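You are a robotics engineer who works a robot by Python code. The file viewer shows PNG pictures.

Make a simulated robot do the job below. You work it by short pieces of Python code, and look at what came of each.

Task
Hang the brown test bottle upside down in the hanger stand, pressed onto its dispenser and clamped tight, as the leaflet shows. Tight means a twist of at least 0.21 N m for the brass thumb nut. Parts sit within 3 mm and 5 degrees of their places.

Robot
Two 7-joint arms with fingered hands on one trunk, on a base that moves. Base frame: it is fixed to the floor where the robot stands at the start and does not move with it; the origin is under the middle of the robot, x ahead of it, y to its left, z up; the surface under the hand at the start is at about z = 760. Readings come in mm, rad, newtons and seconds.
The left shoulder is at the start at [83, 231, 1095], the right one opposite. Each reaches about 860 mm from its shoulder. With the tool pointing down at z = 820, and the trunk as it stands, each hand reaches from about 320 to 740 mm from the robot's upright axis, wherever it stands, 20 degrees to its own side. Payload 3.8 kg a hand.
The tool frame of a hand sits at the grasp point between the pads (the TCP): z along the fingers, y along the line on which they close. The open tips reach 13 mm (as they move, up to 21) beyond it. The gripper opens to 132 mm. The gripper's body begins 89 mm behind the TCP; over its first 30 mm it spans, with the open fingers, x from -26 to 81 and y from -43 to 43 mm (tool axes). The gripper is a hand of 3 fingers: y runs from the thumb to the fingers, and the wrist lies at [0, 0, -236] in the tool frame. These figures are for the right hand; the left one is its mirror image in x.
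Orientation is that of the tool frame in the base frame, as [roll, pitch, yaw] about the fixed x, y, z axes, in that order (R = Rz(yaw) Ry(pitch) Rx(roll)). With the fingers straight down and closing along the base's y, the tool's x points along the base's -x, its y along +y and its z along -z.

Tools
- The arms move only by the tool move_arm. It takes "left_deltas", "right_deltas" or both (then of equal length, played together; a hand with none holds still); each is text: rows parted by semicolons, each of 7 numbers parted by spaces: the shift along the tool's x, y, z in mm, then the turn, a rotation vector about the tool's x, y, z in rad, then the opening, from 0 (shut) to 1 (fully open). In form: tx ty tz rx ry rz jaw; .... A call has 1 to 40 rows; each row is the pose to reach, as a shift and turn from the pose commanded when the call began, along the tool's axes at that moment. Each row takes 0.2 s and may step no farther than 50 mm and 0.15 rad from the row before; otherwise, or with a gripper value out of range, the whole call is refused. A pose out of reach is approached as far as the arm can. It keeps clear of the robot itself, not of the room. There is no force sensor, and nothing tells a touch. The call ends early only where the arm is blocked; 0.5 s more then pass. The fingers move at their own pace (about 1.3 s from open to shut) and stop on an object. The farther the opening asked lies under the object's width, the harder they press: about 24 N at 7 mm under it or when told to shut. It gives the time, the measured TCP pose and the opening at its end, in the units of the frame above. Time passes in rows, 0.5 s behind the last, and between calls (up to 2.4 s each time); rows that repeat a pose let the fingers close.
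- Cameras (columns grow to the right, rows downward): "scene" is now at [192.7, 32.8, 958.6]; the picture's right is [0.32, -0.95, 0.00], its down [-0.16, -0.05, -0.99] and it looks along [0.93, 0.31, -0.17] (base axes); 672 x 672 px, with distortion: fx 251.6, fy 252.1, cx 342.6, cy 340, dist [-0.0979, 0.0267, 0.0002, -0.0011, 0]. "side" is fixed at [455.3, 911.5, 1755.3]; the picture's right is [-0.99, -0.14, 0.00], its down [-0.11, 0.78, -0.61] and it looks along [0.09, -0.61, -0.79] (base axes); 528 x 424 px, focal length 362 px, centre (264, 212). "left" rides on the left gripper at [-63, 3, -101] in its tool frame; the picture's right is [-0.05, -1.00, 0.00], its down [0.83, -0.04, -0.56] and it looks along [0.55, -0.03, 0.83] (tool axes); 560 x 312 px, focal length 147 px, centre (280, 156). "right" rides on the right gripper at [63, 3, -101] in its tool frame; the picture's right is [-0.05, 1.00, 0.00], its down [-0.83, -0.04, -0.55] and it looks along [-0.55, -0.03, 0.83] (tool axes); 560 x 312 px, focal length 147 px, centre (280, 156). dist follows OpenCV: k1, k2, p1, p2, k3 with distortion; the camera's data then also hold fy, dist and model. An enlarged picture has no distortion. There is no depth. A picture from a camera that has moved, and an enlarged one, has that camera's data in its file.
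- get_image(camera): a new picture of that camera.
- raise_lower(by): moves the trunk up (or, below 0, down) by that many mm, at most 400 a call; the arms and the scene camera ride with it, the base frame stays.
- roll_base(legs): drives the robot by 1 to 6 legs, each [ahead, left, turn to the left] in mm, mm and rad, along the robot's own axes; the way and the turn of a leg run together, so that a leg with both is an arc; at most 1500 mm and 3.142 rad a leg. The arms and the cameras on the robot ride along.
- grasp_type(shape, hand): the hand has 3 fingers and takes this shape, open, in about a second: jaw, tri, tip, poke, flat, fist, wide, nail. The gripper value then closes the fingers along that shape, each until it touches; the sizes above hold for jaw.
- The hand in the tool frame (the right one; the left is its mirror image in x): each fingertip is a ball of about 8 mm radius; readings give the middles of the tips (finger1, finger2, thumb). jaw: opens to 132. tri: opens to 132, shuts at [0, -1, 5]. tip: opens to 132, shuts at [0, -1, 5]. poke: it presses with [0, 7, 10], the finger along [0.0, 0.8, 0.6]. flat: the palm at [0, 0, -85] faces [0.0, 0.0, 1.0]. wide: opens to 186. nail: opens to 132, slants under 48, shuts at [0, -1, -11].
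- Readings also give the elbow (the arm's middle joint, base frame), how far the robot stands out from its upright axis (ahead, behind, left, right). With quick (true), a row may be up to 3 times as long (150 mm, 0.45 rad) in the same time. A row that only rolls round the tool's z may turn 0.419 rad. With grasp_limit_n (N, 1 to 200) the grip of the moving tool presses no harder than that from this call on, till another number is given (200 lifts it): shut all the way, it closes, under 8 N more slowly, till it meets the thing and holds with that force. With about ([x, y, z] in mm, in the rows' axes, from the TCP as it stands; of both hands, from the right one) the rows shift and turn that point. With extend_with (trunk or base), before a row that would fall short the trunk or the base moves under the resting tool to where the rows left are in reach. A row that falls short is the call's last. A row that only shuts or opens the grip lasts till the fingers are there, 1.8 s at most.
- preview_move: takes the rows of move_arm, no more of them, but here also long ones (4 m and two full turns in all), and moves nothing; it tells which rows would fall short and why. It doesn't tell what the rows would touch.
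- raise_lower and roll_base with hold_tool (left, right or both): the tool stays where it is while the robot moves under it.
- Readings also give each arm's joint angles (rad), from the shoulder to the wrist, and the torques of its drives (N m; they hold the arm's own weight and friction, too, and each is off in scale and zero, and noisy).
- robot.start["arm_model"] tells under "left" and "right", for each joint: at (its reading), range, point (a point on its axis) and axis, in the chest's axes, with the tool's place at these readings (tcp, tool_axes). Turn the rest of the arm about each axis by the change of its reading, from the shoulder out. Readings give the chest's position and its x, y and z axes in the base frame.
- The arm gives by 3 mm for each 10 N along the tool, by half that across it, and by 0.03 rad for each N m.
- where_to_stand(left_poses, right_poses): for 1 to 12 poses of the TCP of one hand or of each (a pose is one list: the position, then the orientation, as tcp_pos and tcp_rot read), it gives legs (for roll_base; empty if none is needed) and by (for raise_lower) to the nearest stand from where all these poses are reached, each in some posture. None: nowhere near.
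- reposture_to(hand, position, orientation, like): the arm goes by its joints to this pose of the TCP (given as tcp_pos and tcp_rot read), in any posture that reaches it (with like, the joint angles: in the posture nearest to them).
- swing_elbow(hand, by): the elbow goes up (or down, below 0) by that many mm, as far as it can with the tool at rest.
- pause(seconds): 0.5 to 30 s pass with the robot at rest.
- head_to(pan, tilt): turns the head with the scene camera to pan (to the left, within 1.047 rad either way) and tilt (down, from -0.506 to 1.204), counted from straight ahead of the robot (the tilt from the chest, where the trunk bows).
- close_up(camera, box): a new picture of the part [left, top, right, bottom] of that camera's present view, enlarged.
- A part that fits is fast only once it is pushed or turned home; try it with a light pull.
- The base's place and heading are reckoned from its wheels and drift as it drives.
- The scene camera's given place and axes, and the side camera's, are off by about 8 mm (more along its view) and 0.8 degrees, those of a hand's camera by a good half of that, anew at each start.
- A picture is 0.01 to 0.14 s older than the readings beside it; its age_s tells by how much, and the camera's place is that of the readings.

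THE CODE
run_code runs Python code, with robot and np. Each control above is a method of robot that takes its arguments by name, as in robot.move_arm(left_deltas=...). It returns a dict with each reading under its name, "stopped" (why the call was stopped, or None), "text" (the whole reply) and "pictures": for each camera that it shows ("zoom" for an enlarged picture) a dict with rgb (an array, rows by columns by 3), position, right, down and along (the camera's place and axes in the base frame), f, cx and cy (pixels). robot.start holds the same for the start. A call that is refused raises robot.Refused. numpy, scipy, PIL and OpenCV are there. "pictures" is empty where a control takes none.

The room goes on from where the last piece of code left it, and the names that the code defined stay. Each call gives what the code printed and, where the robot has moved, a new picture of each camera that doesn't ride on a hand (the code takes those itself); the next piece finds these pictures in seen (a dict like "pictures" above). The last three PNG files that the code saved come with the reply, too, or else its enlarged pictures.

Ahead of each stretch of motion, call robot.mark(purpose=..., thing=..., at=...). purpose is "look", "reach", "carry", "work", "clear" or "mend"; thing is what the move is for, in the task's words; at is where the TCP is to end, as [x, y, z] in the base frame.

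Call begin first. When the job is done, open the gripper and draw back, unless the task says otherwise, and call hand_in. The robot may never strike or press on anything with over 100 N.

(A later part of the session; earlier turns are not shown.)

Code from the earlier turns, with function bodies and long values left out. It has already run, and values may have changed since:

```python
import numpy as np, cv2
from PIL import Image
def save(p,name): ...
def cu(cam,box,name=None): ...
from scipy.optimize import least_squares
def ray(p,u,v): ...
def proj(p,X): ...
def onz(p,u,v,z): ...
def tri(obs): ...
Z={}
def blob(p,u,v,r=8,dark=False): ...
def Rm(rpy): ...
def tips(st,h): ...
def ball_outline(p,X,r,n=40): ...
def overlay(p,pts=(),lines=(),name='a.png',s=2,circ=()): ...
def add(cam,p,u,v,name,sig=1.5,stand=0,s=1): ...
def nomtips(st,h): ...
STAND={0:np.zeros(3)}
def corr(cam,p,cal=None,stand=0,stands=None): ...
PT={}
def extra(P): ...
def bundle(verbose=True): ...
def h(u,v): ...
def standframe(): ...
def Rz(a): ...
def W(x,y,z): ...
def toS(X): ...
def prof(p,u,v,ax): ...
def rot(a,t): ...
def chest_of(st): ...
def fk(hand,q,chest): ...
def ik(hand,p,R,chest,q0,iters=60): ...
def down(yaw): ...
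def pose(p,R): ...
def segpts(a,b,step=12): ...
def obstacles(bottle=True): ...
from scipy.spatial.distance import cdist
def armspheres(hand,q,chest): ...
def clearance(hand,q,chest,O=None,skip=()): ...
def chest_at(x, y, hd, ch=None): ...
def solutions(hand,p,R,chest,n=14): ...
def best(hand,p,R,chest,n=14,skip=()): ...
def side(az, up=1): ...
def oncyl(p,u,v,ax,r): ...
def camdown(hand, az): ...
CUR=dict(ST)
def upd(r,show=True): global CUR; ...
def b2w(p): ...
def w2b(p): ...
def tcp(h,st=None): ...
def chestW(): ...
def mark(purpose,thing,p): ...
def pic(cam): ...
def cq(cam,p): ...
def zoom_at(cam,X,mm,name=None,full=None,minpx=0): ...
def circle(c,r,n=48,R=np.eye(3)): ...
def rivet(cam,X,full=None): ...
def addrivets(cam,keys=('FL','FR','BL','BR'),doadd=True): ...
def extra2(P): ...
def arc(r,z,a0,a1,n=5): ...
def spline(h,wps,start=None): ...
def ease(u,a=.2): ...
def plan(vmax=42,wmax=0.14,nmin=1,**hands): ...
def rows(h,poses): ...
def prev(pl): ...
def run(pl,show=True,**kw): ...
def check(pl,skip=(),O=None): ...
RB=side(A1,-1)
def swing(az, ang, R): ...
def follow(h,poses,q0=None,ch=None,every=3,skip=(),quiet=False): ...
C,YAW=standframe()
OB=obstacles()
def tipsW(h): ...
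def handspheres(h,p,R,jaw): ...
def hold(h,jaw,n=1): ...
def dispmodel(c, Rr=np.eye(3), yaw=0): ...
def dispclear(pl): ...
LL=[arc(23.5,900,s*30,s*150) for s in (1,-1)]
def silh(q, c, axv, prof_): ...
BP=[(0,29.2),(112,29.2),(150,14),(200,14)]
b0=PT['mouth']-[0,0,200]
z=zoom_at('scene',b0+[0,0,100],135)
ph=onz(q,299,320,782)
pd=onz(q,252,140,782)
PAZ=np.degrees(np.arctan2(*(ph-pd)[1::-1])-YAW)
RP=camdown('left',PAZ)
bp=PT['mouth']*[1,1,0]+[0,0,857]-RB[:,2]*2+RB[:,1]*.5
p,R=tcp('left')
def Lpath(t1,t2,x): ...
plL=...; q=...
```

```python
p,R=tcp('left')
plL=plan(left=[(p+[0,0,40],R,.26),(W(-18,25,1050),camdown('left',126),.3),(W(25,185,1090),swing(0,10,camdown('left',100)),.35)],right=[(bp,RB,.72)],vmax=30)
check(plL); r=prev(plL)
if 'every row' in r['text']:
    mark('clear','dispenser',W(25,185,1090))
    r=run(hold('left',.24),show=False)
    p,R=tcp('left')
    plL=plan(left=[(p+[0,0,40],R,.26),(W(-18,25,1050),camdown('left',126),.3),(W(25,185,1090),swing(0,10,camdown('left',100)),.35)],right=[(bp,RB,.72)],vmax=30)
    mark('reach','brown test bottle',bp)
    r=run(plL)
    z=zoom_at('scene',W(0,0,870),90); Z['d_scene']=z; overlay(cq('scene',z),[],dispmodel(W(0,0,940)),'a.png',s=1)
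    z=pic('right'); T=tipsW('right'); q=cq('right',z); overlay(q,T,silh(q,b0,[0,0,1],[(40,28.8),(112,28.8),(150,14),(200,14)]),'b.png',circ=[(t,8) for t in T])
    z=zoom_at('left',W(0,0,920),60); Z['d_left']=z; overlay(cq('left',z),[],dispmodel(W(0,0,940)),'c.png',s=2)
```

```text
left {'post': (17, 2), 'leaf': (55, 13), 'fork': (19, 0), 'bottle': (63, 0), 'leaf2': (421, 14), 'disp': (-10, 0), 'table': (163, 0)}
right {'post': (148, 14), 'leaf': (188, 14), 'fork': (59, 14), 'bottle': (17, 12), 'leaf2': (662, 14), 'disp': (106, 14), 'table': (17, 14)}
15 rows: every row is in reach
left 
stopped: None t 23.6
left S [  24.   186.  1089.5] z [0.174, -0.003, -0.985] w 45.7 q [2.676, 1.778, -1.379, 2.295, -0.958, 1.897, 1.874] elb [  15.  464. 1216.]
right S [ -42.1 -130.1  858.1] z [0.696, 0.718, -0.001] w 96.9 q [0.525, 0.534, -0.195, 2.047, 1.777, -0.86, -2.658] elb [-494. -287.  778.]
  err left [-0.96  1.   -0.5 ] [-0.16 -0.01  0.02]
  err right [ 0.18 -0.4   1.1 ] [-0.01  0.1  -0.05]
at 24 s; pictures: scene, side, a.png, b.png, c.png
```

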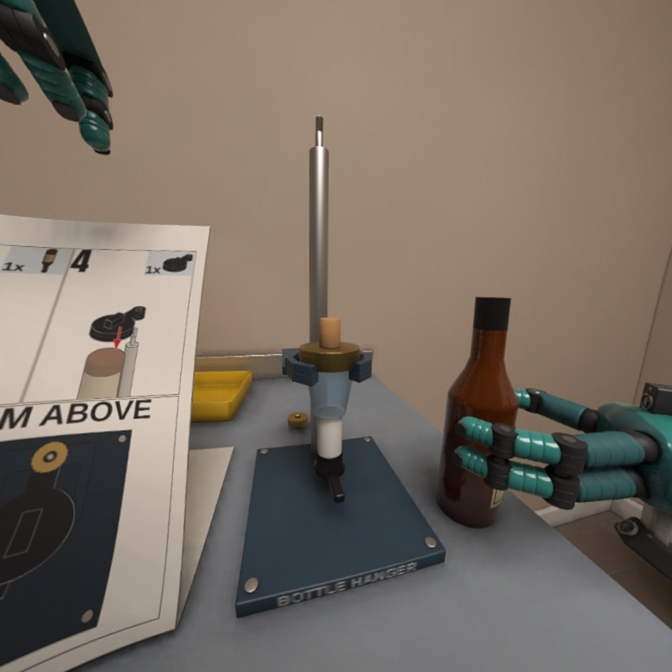

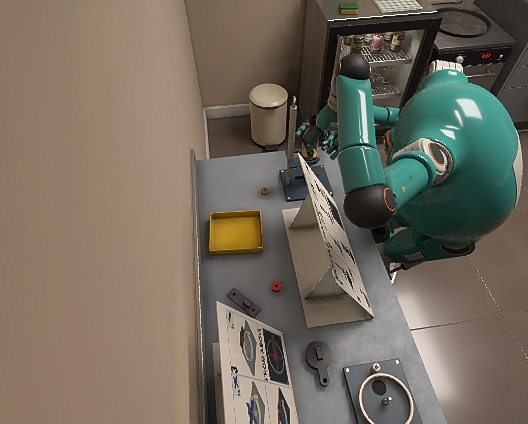

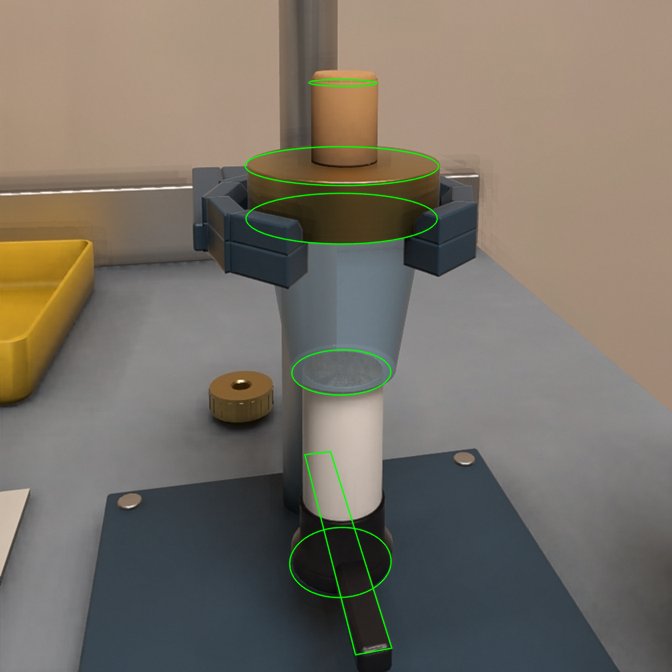

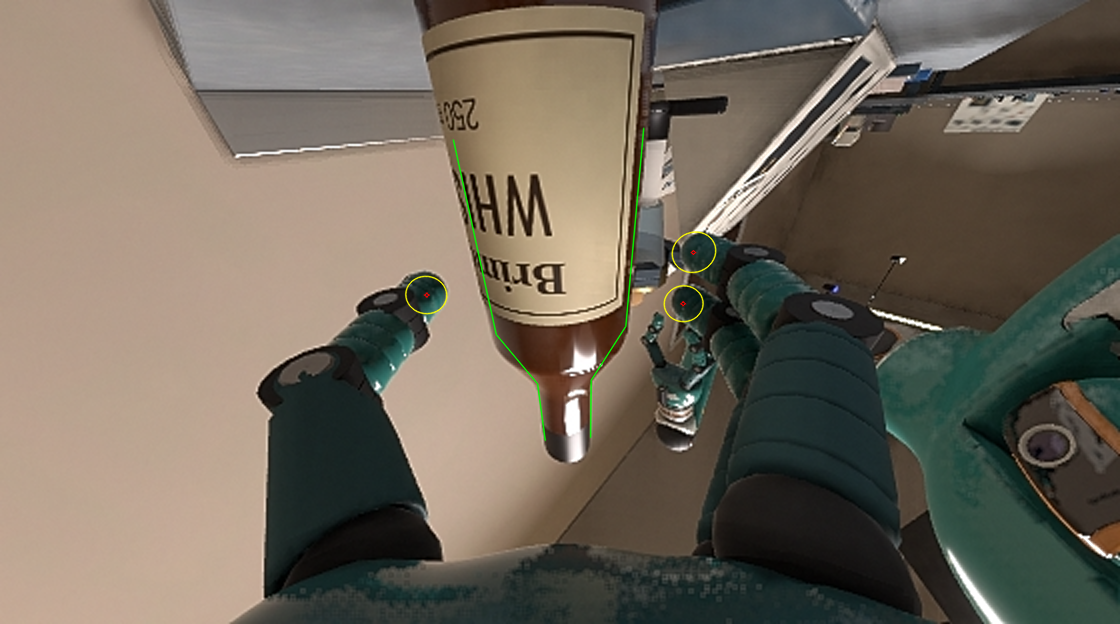

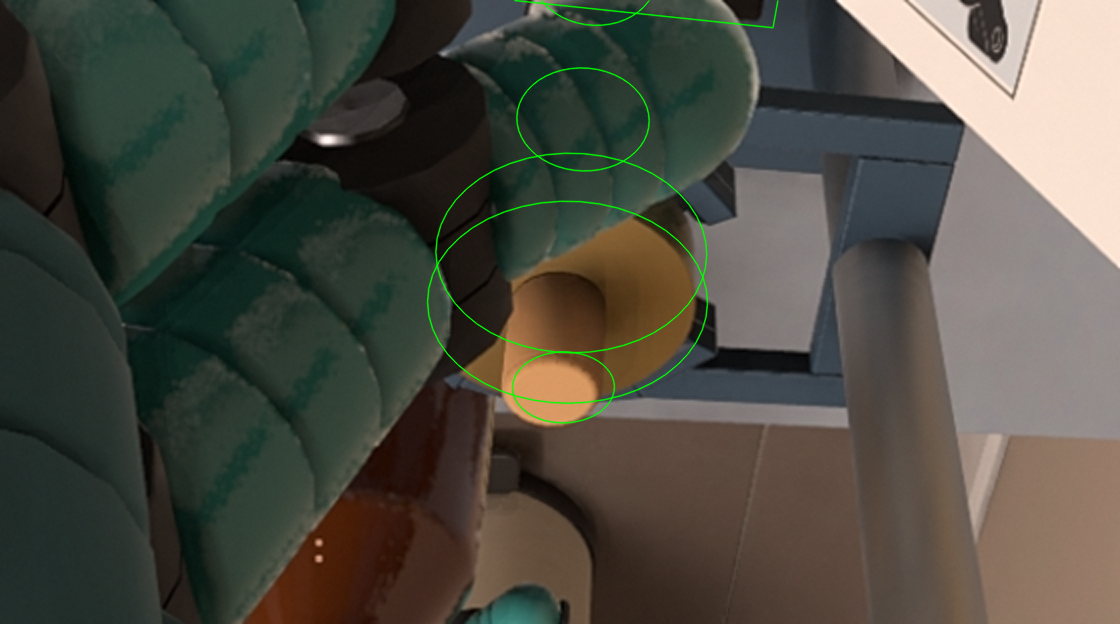

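```python
TQ0=np.array(CUR['right_joint torques'])
r=run(hold('right',0.0),grasp_limit_n=200); print(CUR['right_fingertips'],CUR['right_joint torques'],TQ0)
z=pic('right'); T=tipsW('right'); q=cq('right',z); overlay(q,T,silh(q,b0,[0,0,1],[(40,28.8),(112,28.8),(150,14),(200,14)]),'b.png',circ=[(t,8) for t in T])
z=zoom_at('scene',b0+[0,0,100],135); q=cq('scene',z); overlay(q,[],silh(q,b0,[0,0,1],BP),'a.png',s=1)
A2=50; RB2=side(A2,1)
def rolled(az,a): return side(az,-1)@Rz(np.radians(a))
p,R=tcp('right')
hov=W(-1,-0.4,1058)-RB2[:,2]*2+RB2[:,1]*.5
plB=plan(right=[(p+[0,0,45],R,0),(W(-48,-138,985),rolled(47,55),0),(W(-50,-130,1045),rolled(48,125),0),(W(-35,-75,1066),rolled(49,172),0),(hov,RB2,0)],vmax=30)
def botclear(pl):
    m={}
    for i,(p,R,j) in enumerate(pl['right']):
        hs=np.array([-70,-40,-10,15,40,65,92]); X=p+R[:,2]*2+np.outer(hs,-R[:,0]); r=np.array([38,30,30,29,20,15,16])
        for k,(Pn,rr) in OB.items():
            if k=='bottle': continue
            v=(cdist(X,Pn)-r[:,None]).min()-rr
            if k not in m or v<m[k][0]: m[k]=(round(float(v)),i)
    print('bottle',m)
check(plB,skip=('bottle',)); botclear(plB); follow('right',plB['right'],every=5,skip=('bottle',)); r=prev(plB)
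```

```text
stopped: None t 26.1
left S [  24.   185.8 1089.5] z [0.173, -0.001, -0.985] w 45.7 q [2.677, 1.777, -1.379, 2.293, -0.958, 1.897, 1.876] elb [  14.  462. 1217.]
right S [ -42.1 -130.   858.1] z [0.696, 0.718, -0.001] w 50.9 q [0.525, 0.534, -0.195, 2.047, 1.775, -0.86, -2.658] elb [-494. -287.  778.]
  err right [0.03 0.1  0.  ] [-0.   -0.06  0.  ]
[[12.4, 32.2, 4.9], [-12.7, 32.3, 4.4], [0.5, -36.1, 4.4]] [5.55, 3.77, 2.68, 7.07, 0.79, 0.36, 0.06] [ 5.77  3.71  2.63  7.09  0.89  0.33 -0.03]
right {'post': (38, 30), 'leaf': (116, 30), 'fork': (69, 3), 'leaf2': (595, 30), 'disp': (97, 30), 'table': (22, 0)}
bottle {'post': (17, 30), 'leaf': (94, 30), 'fork': (36, 7), 'leaf2': (571, 30), 'disp': (10, 30)}
0 True [ 0.53  0.54 -0.19  2.06  1.77 -0.86 -2.64] [-493. -287.  778.] {'post': 226, 'leaf': 283, 'fork': 147, 'leaf2': 757, 'disp': 193, 'self': 185}
5 True [ 0.64  0.65 -0.16  2.2   1.72 -0.81 -2.09] [-473. -329.  804.] {'post': 227, 'leaf': 296, 'fork': 148, 'leaf2': 772, 'disp': 190, 'self': 198}
10 True [ 0.72  0.77 -0.14  2.25  1.77 -0.76 -1.28] [-463. -364.  835.] {'post': 236, 'leaf': 313, 'fork': 169, 'leaf2': 791, 'disp': 204, 'self': 196}
15 True [ 0.82  0.9  -0.17  2.28  1.81 -0.67 -0.48] [-454. -396.  873.] {'post': 235, 'leaf': 319, 'fork': 185, 'leaf2': 798, 'disp': 214, 'self': 193}
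20 True [ 0.92  1.02 -0.24  2.3   1.86 -0.57  0.26] [-447. -421.  913.] {'post': 229, 'leaf': 319, 'fork': 195, 'leaf2': 798, 'disp': 219, 'self': 190}
25 True [ 1.18  1.12 -0.54  2.35  1.61 -0.35  1.24] [-409. -440.  969.] {'post': 186, 'leaf': 277, 'fork': 171, 'leaf2': 756, 'disp': 187, 'self': 169}
30 True [ 1.29  0.79 -0.66  2.31  1.07 -0.5   1.81] [-321. -393.  924.] {'post': 110, 'leaf': 194, 'fork': 119, 'leaf2': 672, 'disp': 119, 'self': 146}
31 rows: every row is in reach
right
at 26 s; pictures: scene, side, b.png, a.png
```

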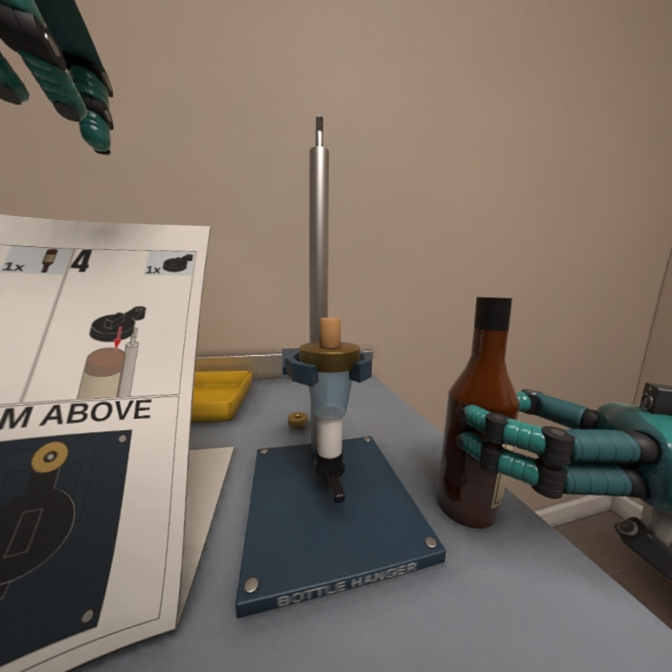

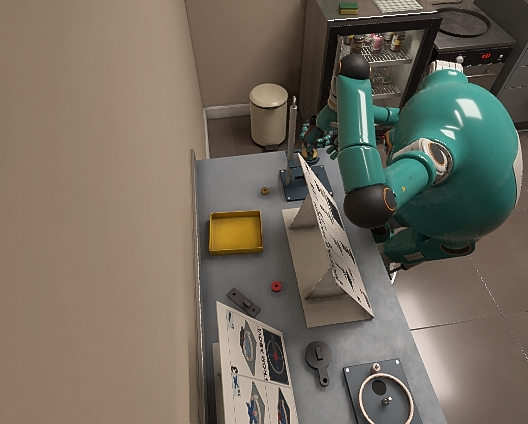

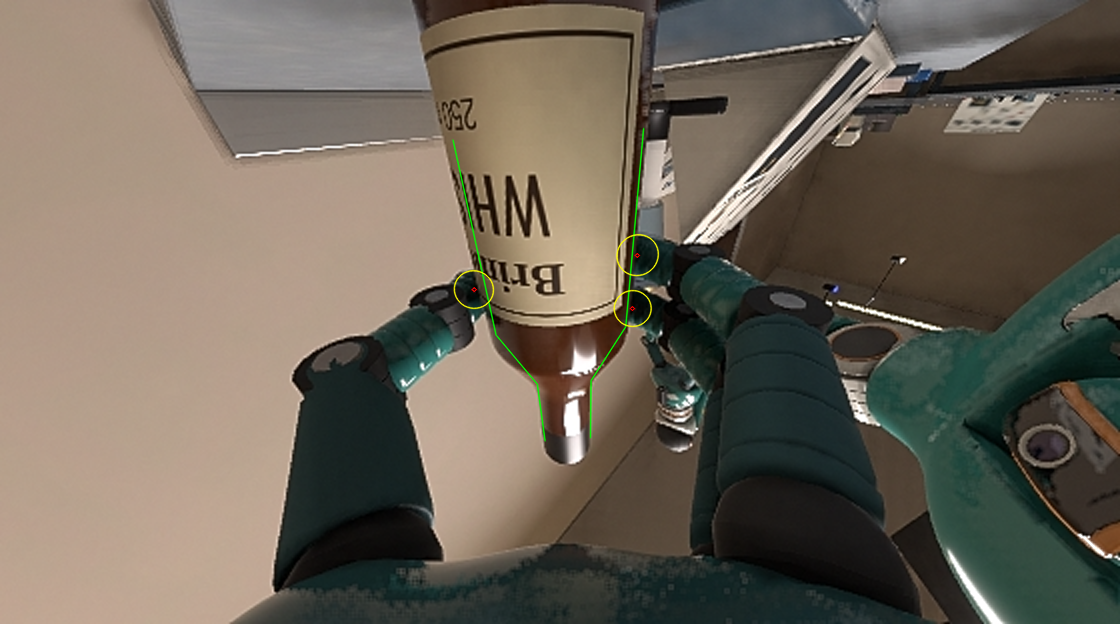

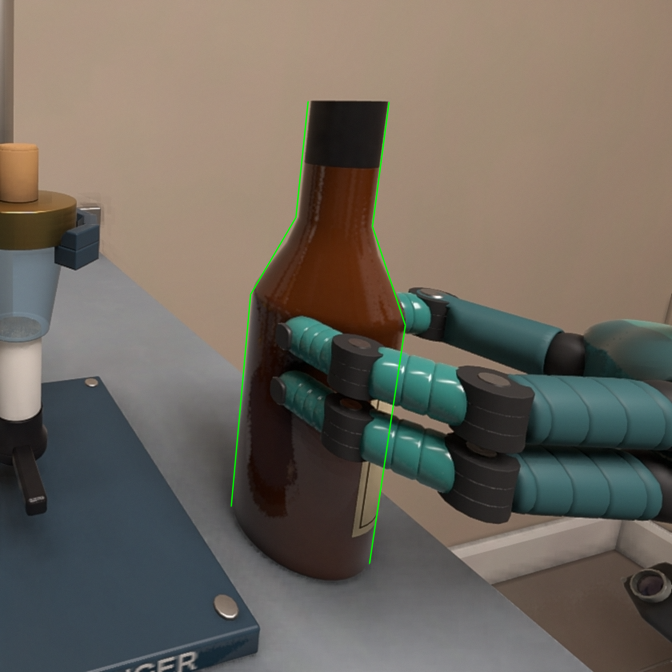

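```python
p,R=tcp('right')
mark('carry','brown test bottle',hov)
r=run(plan(right=[(p+[0,0,40],R,0)],vmax=20)); print(CUR['right_fingertips'],CUR['right_joint torques'])
p2,R2=tcp('right'); bb=b0+p2-p
z=zoom_at('scene',bb+[0,0,100],135); q=cq('scene',z); overlay(q,[],silh(q,bb,[0,0,1],BP),'a.png',s=1)
z=pic('right'); T=tipsW('right'); q=cq('right',z); overlay(q,T,silh(q,bb,[0,0,1],[(40,28.8),(112,28.8),(150,14),(200,14)]),'b.png',circ=[(t,8) for t in T])
```

```text
stopped: None t 26.9
left S [  24.2  185.5 1089.3] z [0.173, -0.001, -0.985] w 45.7 q [2.672, 1.778, -1.382, 2.297, -0.962, 1.892, 1.874] elb [  16.  466. 1216.]
right S [ -41.  -129.7  897.8] z [0.695, 0.719, -0.003] w 50.6 q [0.578, 0.59, -0.187, 2.129, 1.737, -0.826, -2.498] elb [-486. -306.  791.]
  err right [ 1.04  0.31 -0.3 ] [-0.06  0.1   0.06]
[[12.4, 32.2, 4.9], [-12.7, 32.3, 4.4], [0.5, -36.1, 4.4]] [7.52, 3.88, 3.66, 8.78, 1.54, 1.08, 0.04]
at 27 s; pictures: scene, side, a.png, b.png
```

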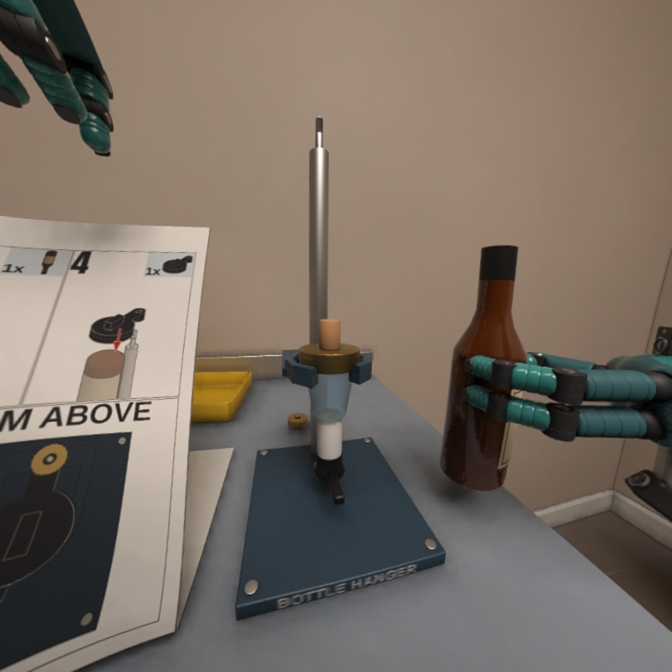

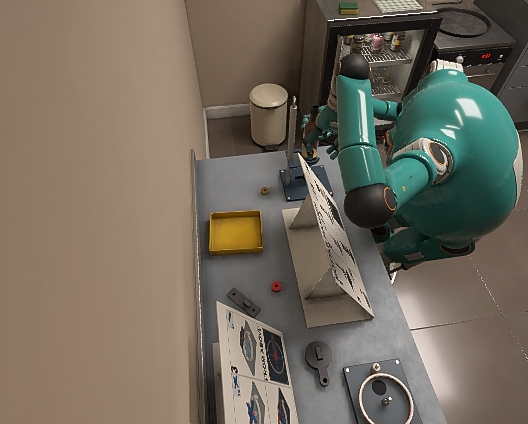

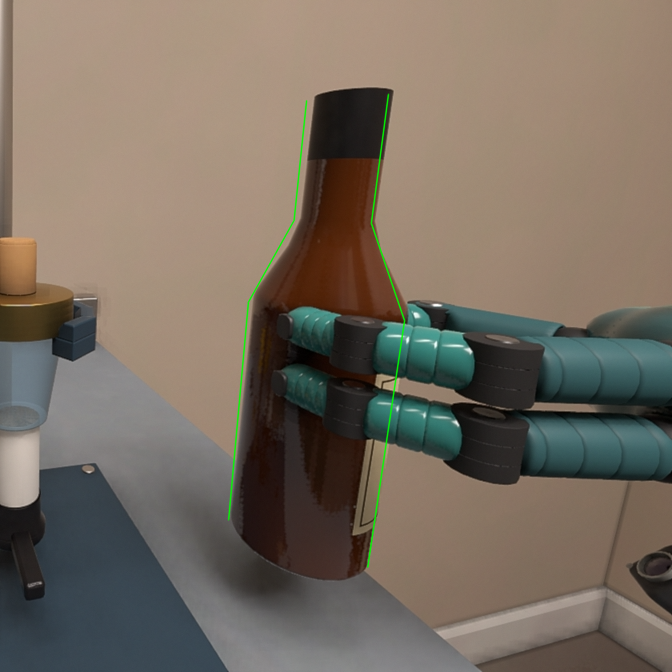

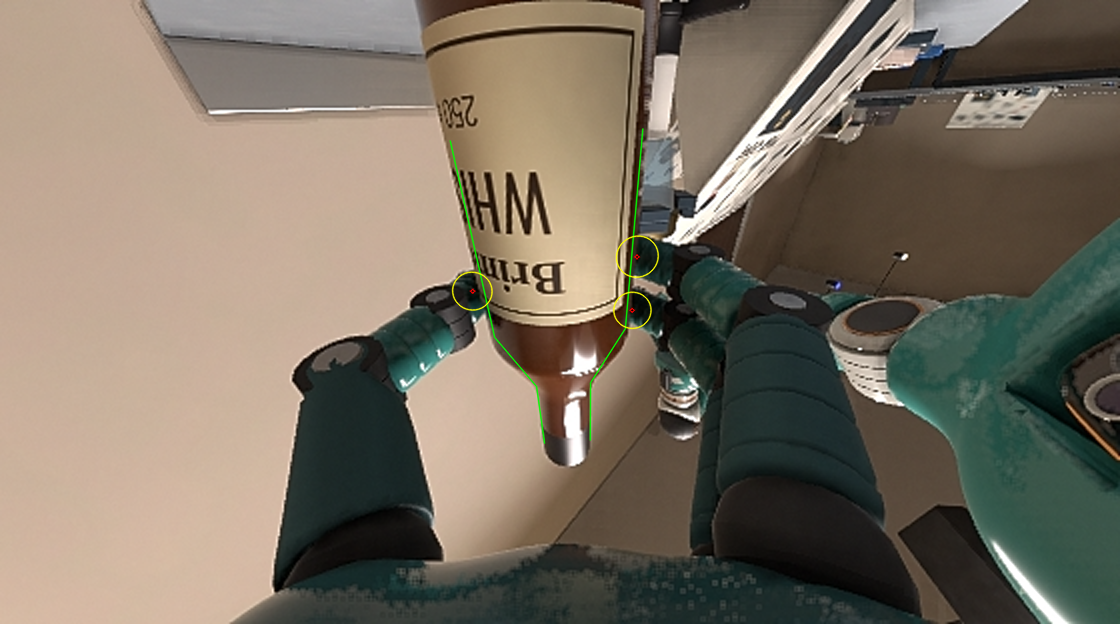

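```python
hov=W(-1,-0.4,1060)-RB2[:,2]*2+RB2[:,1]*.5
plB=plan(right=[(W(-48,-138,980),rolled(47,55),0),(W(-50,-130,1045),rolled(48,125),0),(W(-35,-75,1070),rolled(49,172),0),(hov,RB2,0)],vmax=28)
botclear(plB); r=prev(plB)
if 'every row' in r['text']:
    r=run(plB); print(CUR['right_fingertips'],CUR['right_joint torques'])
    p,R=tcp('right'); bb=p+R[:,2]*2+R[:,0]*96
    z=zoom_at('scene',bb-[0,0,120],135); q=cq('scene',z); Z['b_sc']=z; overlay(q,[],silh(q,bb,[0,0,-1],BP),'a.png',s=1)
    z=pic('right'); T=tipsW('right'); q=cq('right',z); overlay(q,T,silh(q,bb,[0,0,-1],[(40,28.8),(112,28.8),(150,14),(200,14)]),'b.png',circ=[(t,8) for t in T])
    z=zoom_at('left',W(0,0,1000),110); q=cq('left',z); overlay(q,[],silh(q,bb,[0,0,-1],BP),'c.png',s=2)
```

```text
bottle {'post': (17, 28), 'leaf': (95, 28), 'fork': (37, 7), 'leaf2': (571, 28), 'disp': (12, 28)}
29 rows: every row is in reach
right 
stopped: None t 33.0
left S [  24.2  185.6 1089.4] z [0.173, -0.001, -0.985] w 45.7 q [2.67, 1.778, -1.384, 2.299, -0.963, 1.89, 1.874] elb [  16.  466. 1216.]
right S [  -3.2   -3.  1060.5] z [0.643, 0.766, 0.005] w 50.6 q [1.318, 0.826, -0.698, 2.306, 1.04, -0.461, 1.855] elb [-321. -397.  938.]
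  err right [-1.26 -0.78  0.5 ] [ 0.07 -0.32 -0.03]
[[11.8, 31.1, 4.8], [-10.8, 31.2, 5.7], [0.5, -36.1, 4.4]] [10.59, 3.86, 6.57, 3.33, -0.32, 1.63, 0.0]
at 33 s; pictures: scene, side, a.png, b.png, c.png
```

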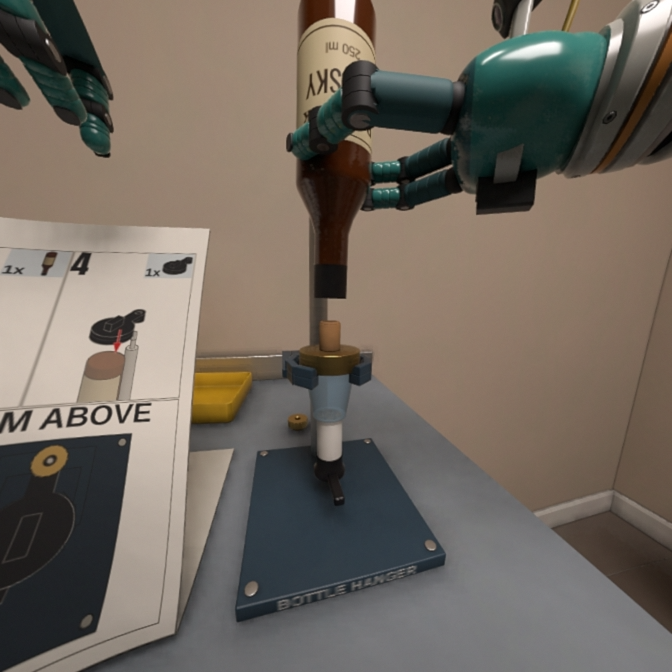

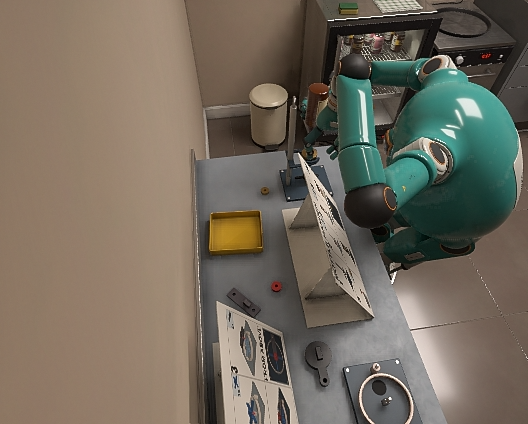

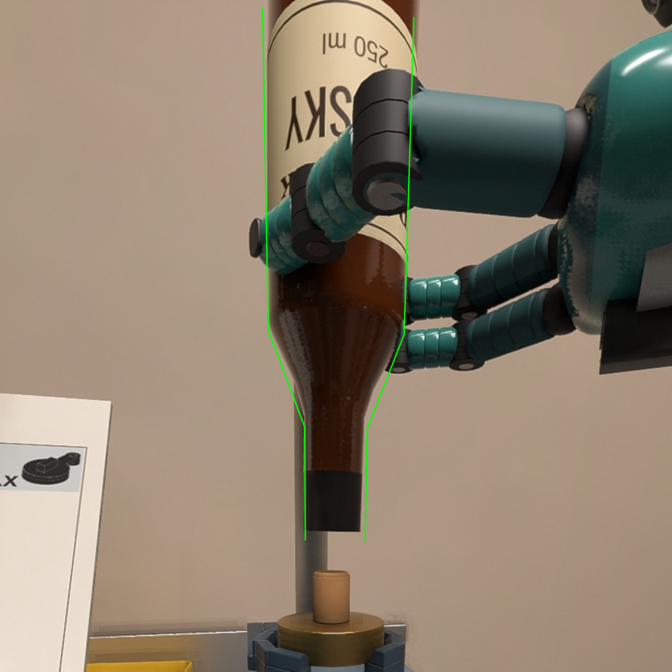

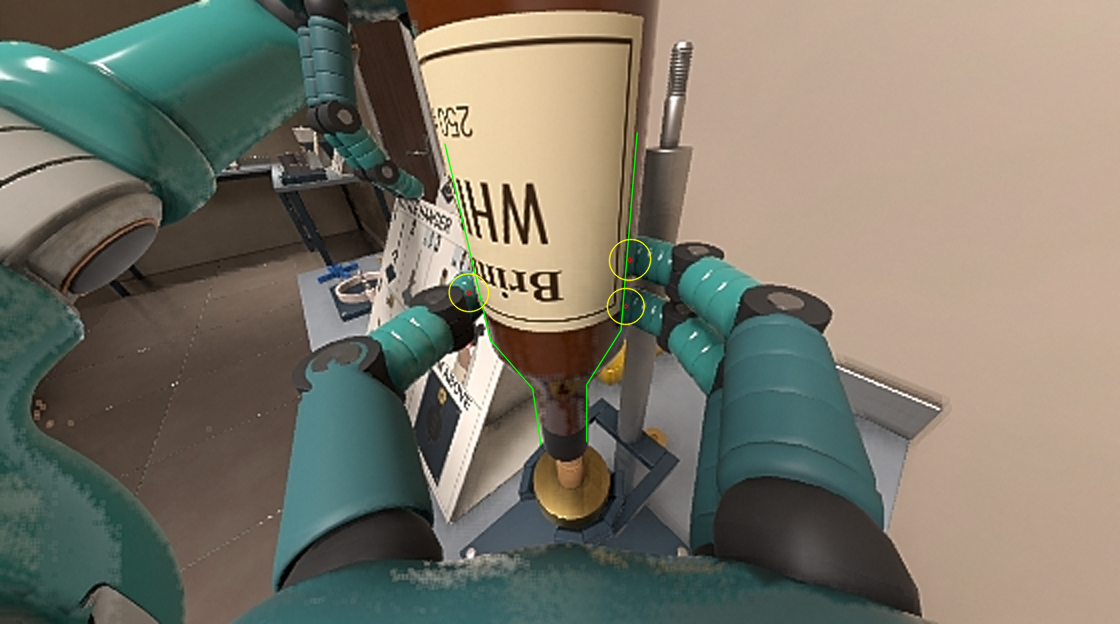

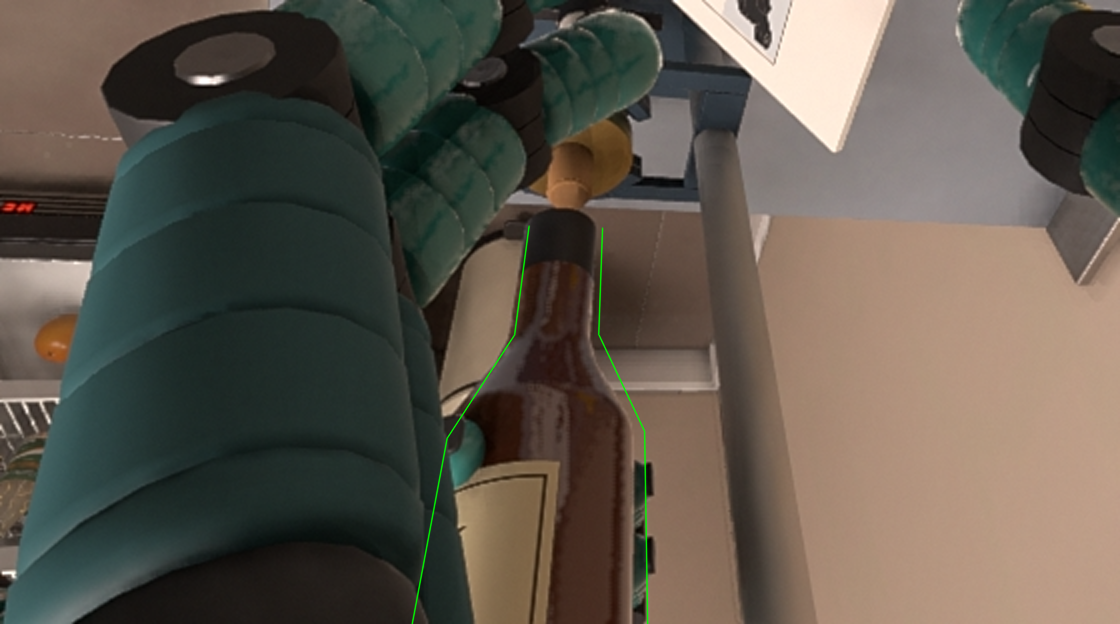

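```python
Z['m_sc']=zoom_at('scene',W(0,0,952),40,'a.png')
Z['m_r']=zoom_at('right',W(0,0,950),36); Image.fromarray(Z['m_r']['rgb']).resize((1120,624),Image.LANCZOS).save('b.png')
Z['m_l']=zoom_at('left',W(0,0,955),36); Image.fromarray(Z['m_l']['rgb']).resize((1120,624),Image.LANCZOS).save('c.png')
```

```text
at 33 s; pictures: a.png, b.png, c.png
```

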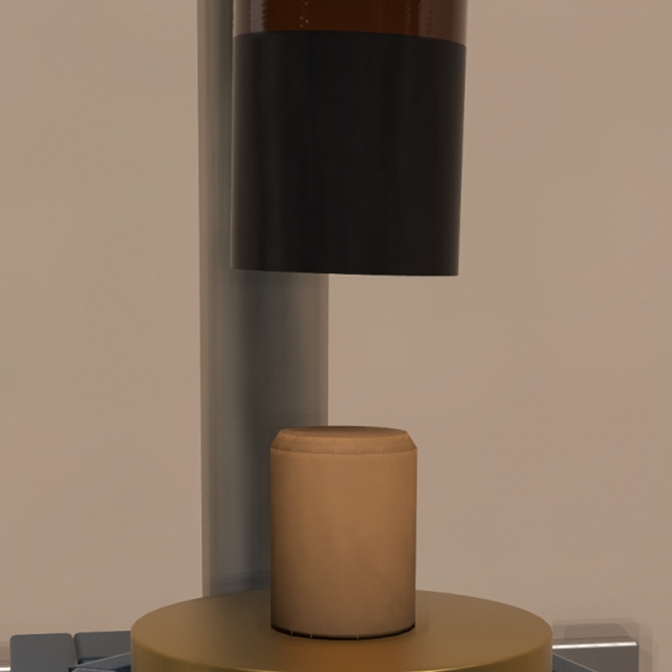

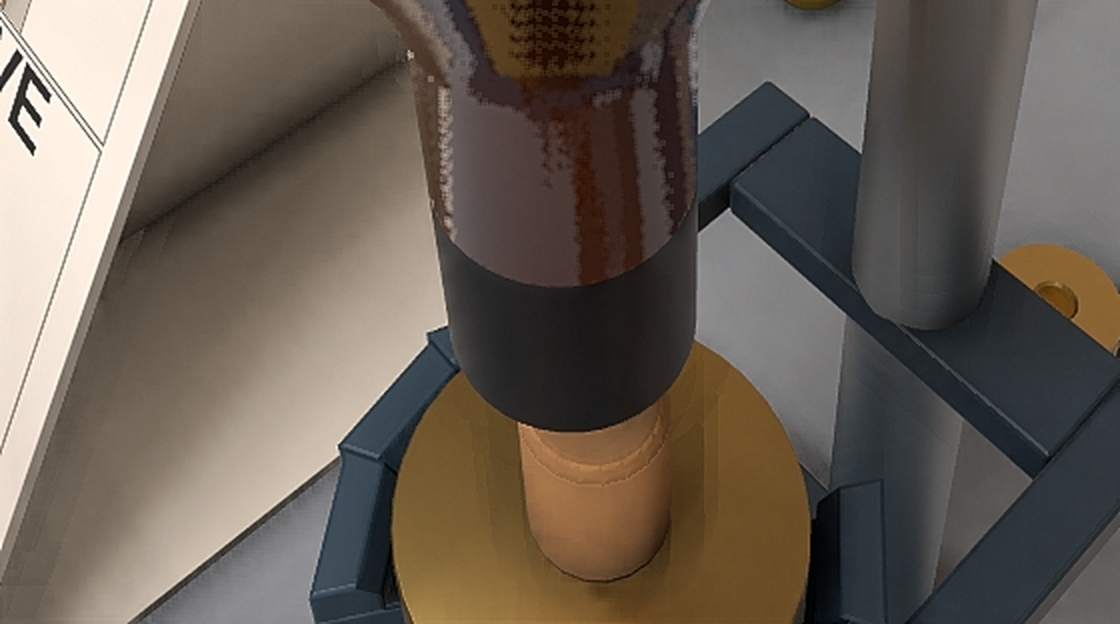

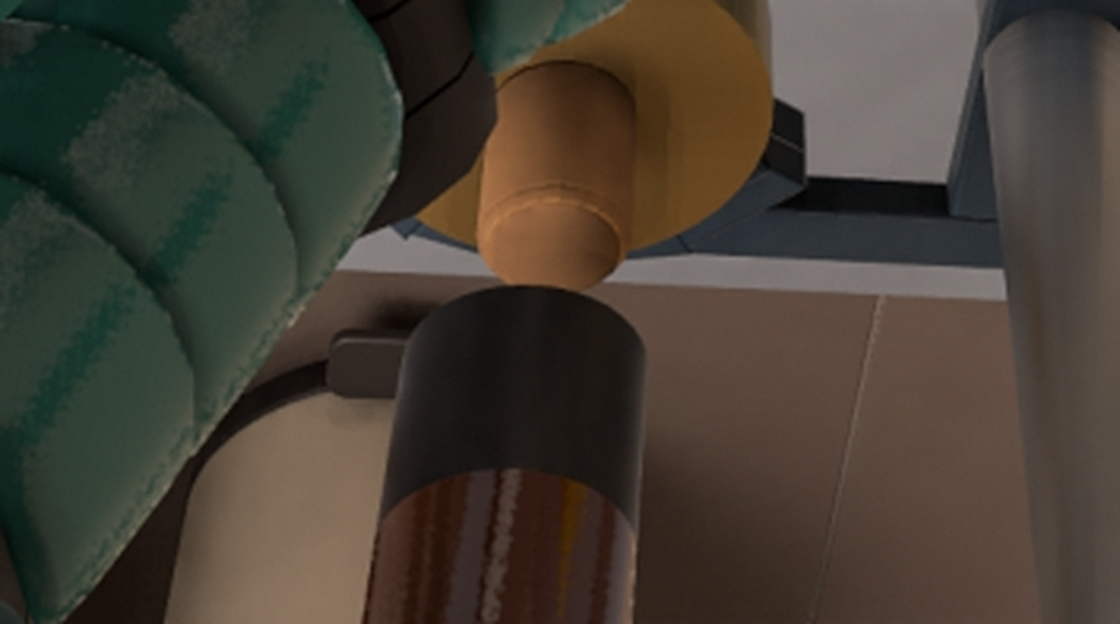

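```python
Z['t_sc']=zoom_at('scene',W(0,0,1135),55,'a.png')
Z['t_r']=zoom_at('right',W(0,0,1095),55); Image.fromarray(Z['t_r']['rgb']).resize((1120,624),Image.LANCZOS).save('b.png')
Z['t_sd']=zoom_at('side',W(0,0,1050),150); Image.fromarray(Z['t_sd']['rgb']).resize((1056,848),Image.LANCZOS).save('c.png')
```

```text
at 33 s; pictures: a.png, b.png, c.png
```

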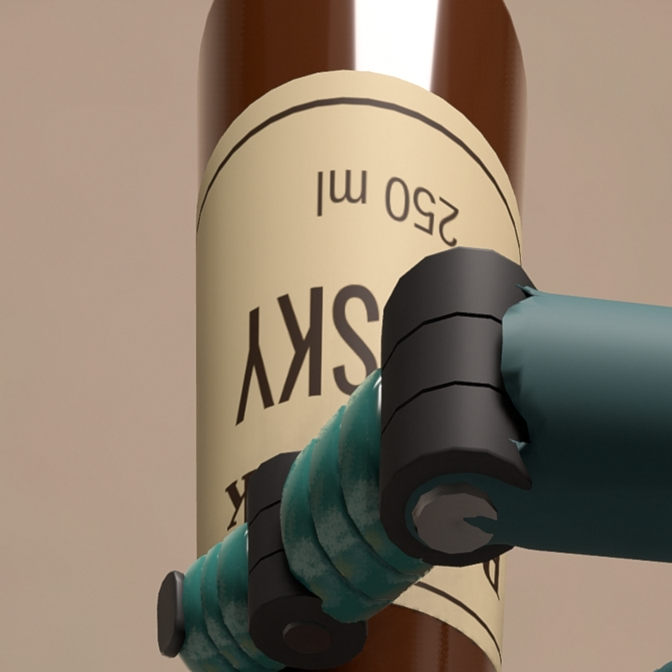

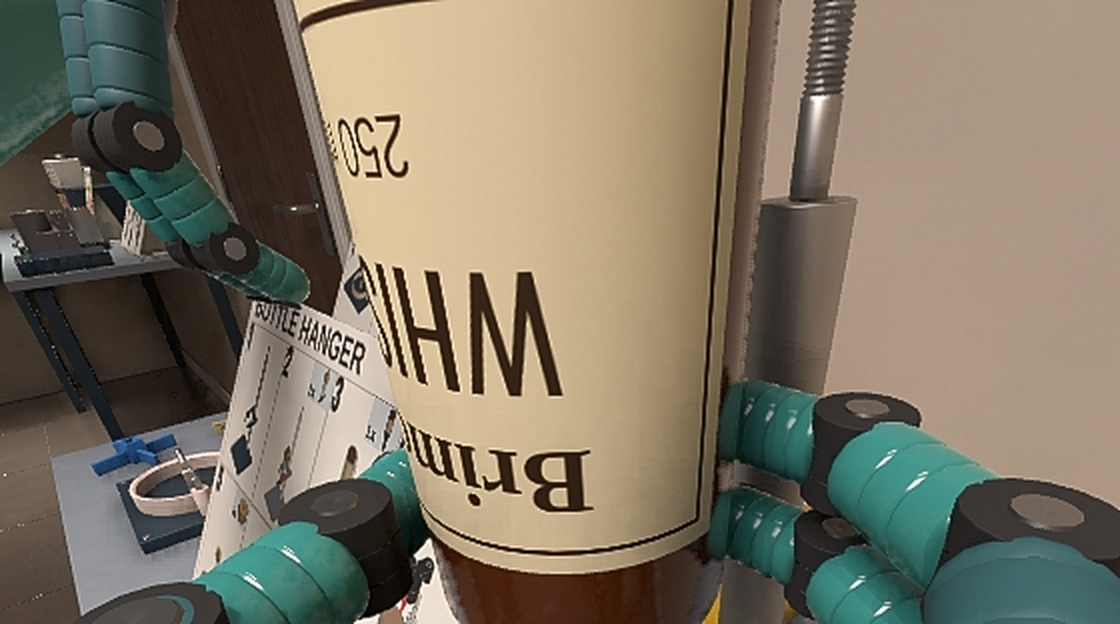

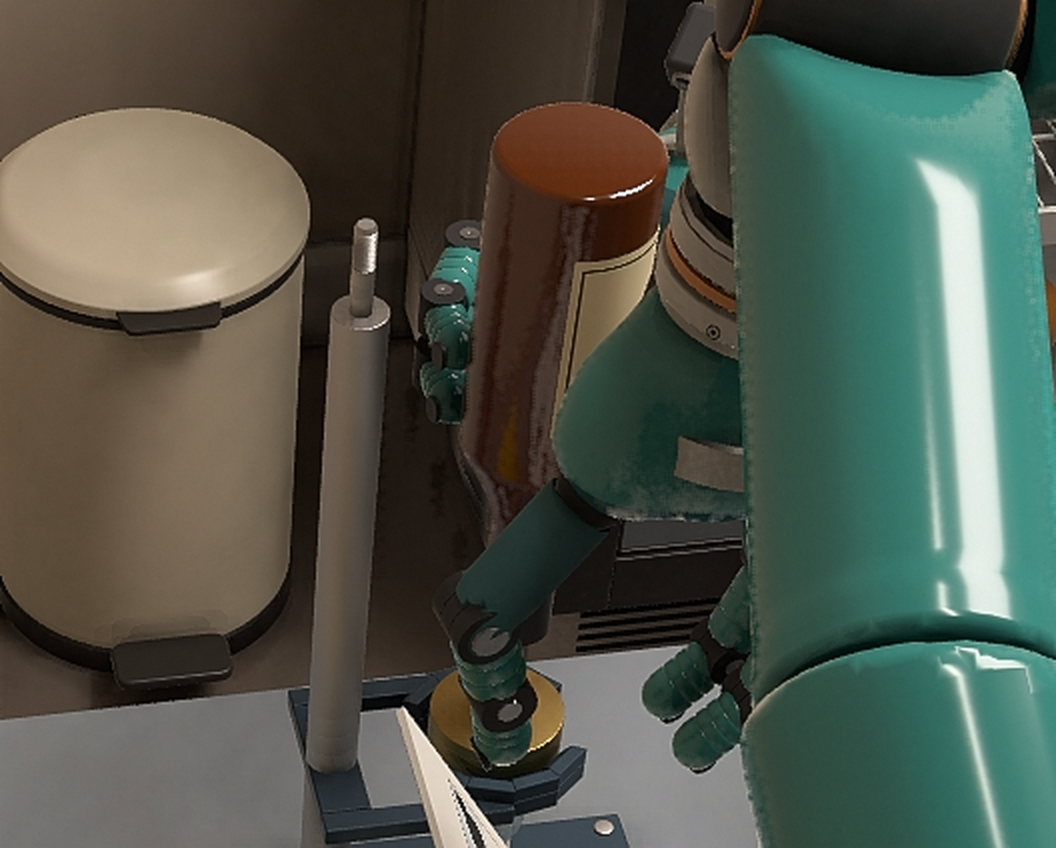

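```python
def fitaxis(obs,z0,free_r=True,vertical=False):
    # obs: (q,u,v,s,radius,side) ; returns point at z0 (stand frame), slopes
    RR=[(ray(q,(u+.5)/s-.5,(v+.5)/s-.5),r) for q,u,v,s,r in obs]; rs=sorted({r for _,r in RR})
    def res(x):
        c=W(x[0],x[1],z0); a=Rz(YAW)@[x[2],x[3],1]; a/=np.linalg.norm(a); out=[]
        for (o,d),r in RR:
            n=np.cross(a,d); n/=np.linalg.norm(n); out.append(abs((o-c)@n)-r-x[4+rs.index(r)])
        return np.r_[out,x[2:4]*(1000 if vertical else .1),x[4:]*.05]
    s=least_squares(res,np.zeros(4+len(rs))); return s.x,s.fun[:len(RR)]
qs,qr,ql=cq('scene',Z['m_sc']),cq('right',Z['m_r']),cq('left',Z['m_l']); ts,tr,td=cq('scene',Z['t_sc']),cq('right',Z['t_r']),cq('side',Z['t_sd'])
ck_s=[(qs,271,460,1,9),(qs,417,460,1,9),(qs,272,620,1,9),(qs,415,620,1,9)]
ck_r=[(qr,519,425,2,9),(qr,670,410,2,9),(qr,527,515,2,9),(qr,670,505,2,9)]
ck_l=[(ql,478,230,2,9),(ql,630,232,2,9),(ql,636,115,2,9)]
mo_s=[(qs,231,265,1,13.7),(qs,458,272,1,13.7),(qs,234,40,1,13.7),(qs,466,48,1,13.7)]
mo_r=[(qr,450,330,2,13.7),(qr,696,320,2,13.7),(qr,435,215,2,13.7),(qr,697,200,2,13.7)]
mo_l=[(ql,402,365,2,13.7),(ql,646,365,2,13.7),(ql,377,535,2,13.7),(ql,637,545,2,13.7)]
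bo=[(ts,198,90,1,28.7),(ts,526,100,1,28.7),(ts,197,500,1,28.7),(ts,507,620,1,28.7),(tr,293,10,2,28.7),(tr,779,10,2,28.7),(tr,749,350,2,28.7),(tr,399,420,2,28.7),(td,491,160,2,28.7),(td,669,160,2,28.7),(td,464,420,2,28.7)]
for nm,a,b in(('s+r',ck_s+ck_r,mo_s+mo_r),('s+l',ck_s+ck_l,mo_s+mo_l),('all',ck_s+ck_r+ck_l,mo_s+mo_r+mo_l)):
    c=fitaxis(a,930,vertical=True); m=fitaxis(b+bo,960); print(nm,'cork',c[0],'bottle',m[0][:2],np.degrees(m[0][2:4]),m[0][4:],m[1])
print('z mouth',prof(qs,231,268,W(-1,-1,0)),'cork top',prof(qs,280,430,W(-1,-1,0)),'collar',prof(qs,131,644,W(-1,-1,0)))
```

```text
s+r cork [ 2.91 -1.24  0.   -0.    0.13] bottle [ 0.45 -0.97] [-1.83 -0.92] [0.05 0.44] [ 0.1  -0.47  0.11 -0.57  0.1   0.43 -0.36  0.66  0.5  -1.45  0.78  0.21 -0.37  2.46  2.78 -0.1  -1.39  0.34 -3.77]
s+l cork [-2.01 -0.29  0.    0.   -0.23] bottle [-3.87 -0.05] [-0.35 -1.25] [-0.41  0.61] [ 0.17 -0.2   0.26 -0.28  0.1  -0.14  0.17 -0.08  0.52 -1.55  0.51 -0.13 -0.29  2.15  3.28 -1.39 -2.25  1.06 -1.9 ]
all cork [ 0.13 -1.91 -0.    0.   -0.25] bottle [-2.16 -1.63] [-0.95 -0.69] [-0.21  0.51] [ 1.33 -1.5   1.2  -1.41 -1.64  2.13 -1.85  2.16  1.68 -1.96  1.49 -1.65  0.31 -1.25  0.87 -0.29 -0.35  2.37  2.93 -0.76 -1.78  0.69 -2.75]
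z mouth (14.0, 960.9) cork top (8.3, 941.8) collar (26.4, 916.0)
at 33 s; pictures: none, as the robot has not moved
```

```python
print('side: bottle top',toS(onz(td,579.5/2,151.5/2,1160.9)),'stud',toS(onz(td,366/2,226/2,1142.1)),'collar',toS(onz(td,496/2,712/2,916.5)))
po=[(tr,758,260,2,10),(tr,856,205,2,10),(tr,791,190,2,4),(tr,831,190,2,4),(qr,854,260,2,10),(qr,992,262,2,10)]
print('post from right cam', [prof(q,u/s,v/s,W(64,0,0)) for q,u,v,s,r in po])
print('post left cam',[prof(ql,u/2,v/2,W(64,0,0)) for u,v in((985,70),(1040,620))])
print('post scene',[prof(qs,u,v,W(64,0,0)) for u,v in((197,10),(202,580),(329,300),(328,420))])
print('bottle scene',[prof(q,u/s,v/s,W(-3,0,0)) for q,u,v,s,r in mo_s+bo[:4]])
print('bottle right',[prof(q,u/s,v/s,W(-3,0,0)) for q,u,v,s,r in mo_r+bo[4:8]], [prof(q,u/s,v/s,W(-1,-.4,0)) for q,u,v,s,r in ck_r])
```

```text
side: bottle top [  -5.49   -0.79 1160.9 ] stud [  64.56    1.55 1142.1 ] collar [  0.26   0.71 916.5 ]
post from right cam [(4.8, 1095.1), (-14.3, 1106.1), (-0.6, 1109.1), (-8.8, 1108.9), (5.5, 897.3), (-14.4, 905.5)]
post left cam [(-11.4, 900.7), (-11.3, 991.9)]
post scene [(9.8, 998.7), (9.8, 911.5), (-10.2, 955.8), (-10.1, 937.1)]
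bottle scene [(13.3, 961.3), (-13.4, 960.9), (12.8, 986.7), (-13.9, 986.3), (25.3, 1160.0), (-32.6, 1160.1), (26.7, 1097.4), (-32.2, 1079.2)]
bottle right [(10.2, 954.9), (-17.4, 955.3), (10.2, 975.5), (-17.4, 976.5), (29.5, 1135.8), (-33.5, 1133.1), (-34.1, 1090.6), (28.4, 1081.6)] [(5.5, 931.6), (-12.8, 934.4), (5.6, 910.7), (-12.7, 912.7)]
at 33 s; pictures: none, as the robot has not moved
```

```python
z=pic('right'); p,R=tcp('right'); s=STAND[1]
print('cam in tool',R.T@(b2w(z['position'])-p), R.T@Rz(s[2])@z['along'],R.T@Rz(s[2])@z['right'])
Z['r3_stud']=zoom_at('right',PT['stud']-[0,0,18],32); overlay(cq('right',Z['r3_stud']),[PT['stud'],PT['shoulder']],[circle(PT['shoulder'],10)],'a.png')
Z['r3_low']=zoom_at('right',W(40,0,790),110); overlay(cq('right',Z['r3_low']),[PT[k] for k in('BL','BR','FL','FR','nut')],[],'b.png')
T=tipsW('right'); z=zoom_at('scene',p,70); overlay(cq('scene',z),T,[],'c.png',s=1,circ=[(t,8) for t in T])
```

```text
cam in tool [  63.84    5.45 -100.36] [-0.55 -0.03  0.83] [-0.05  1.   -0.  ]
at 33 s; pictures: a.png, b.png, c.png
```

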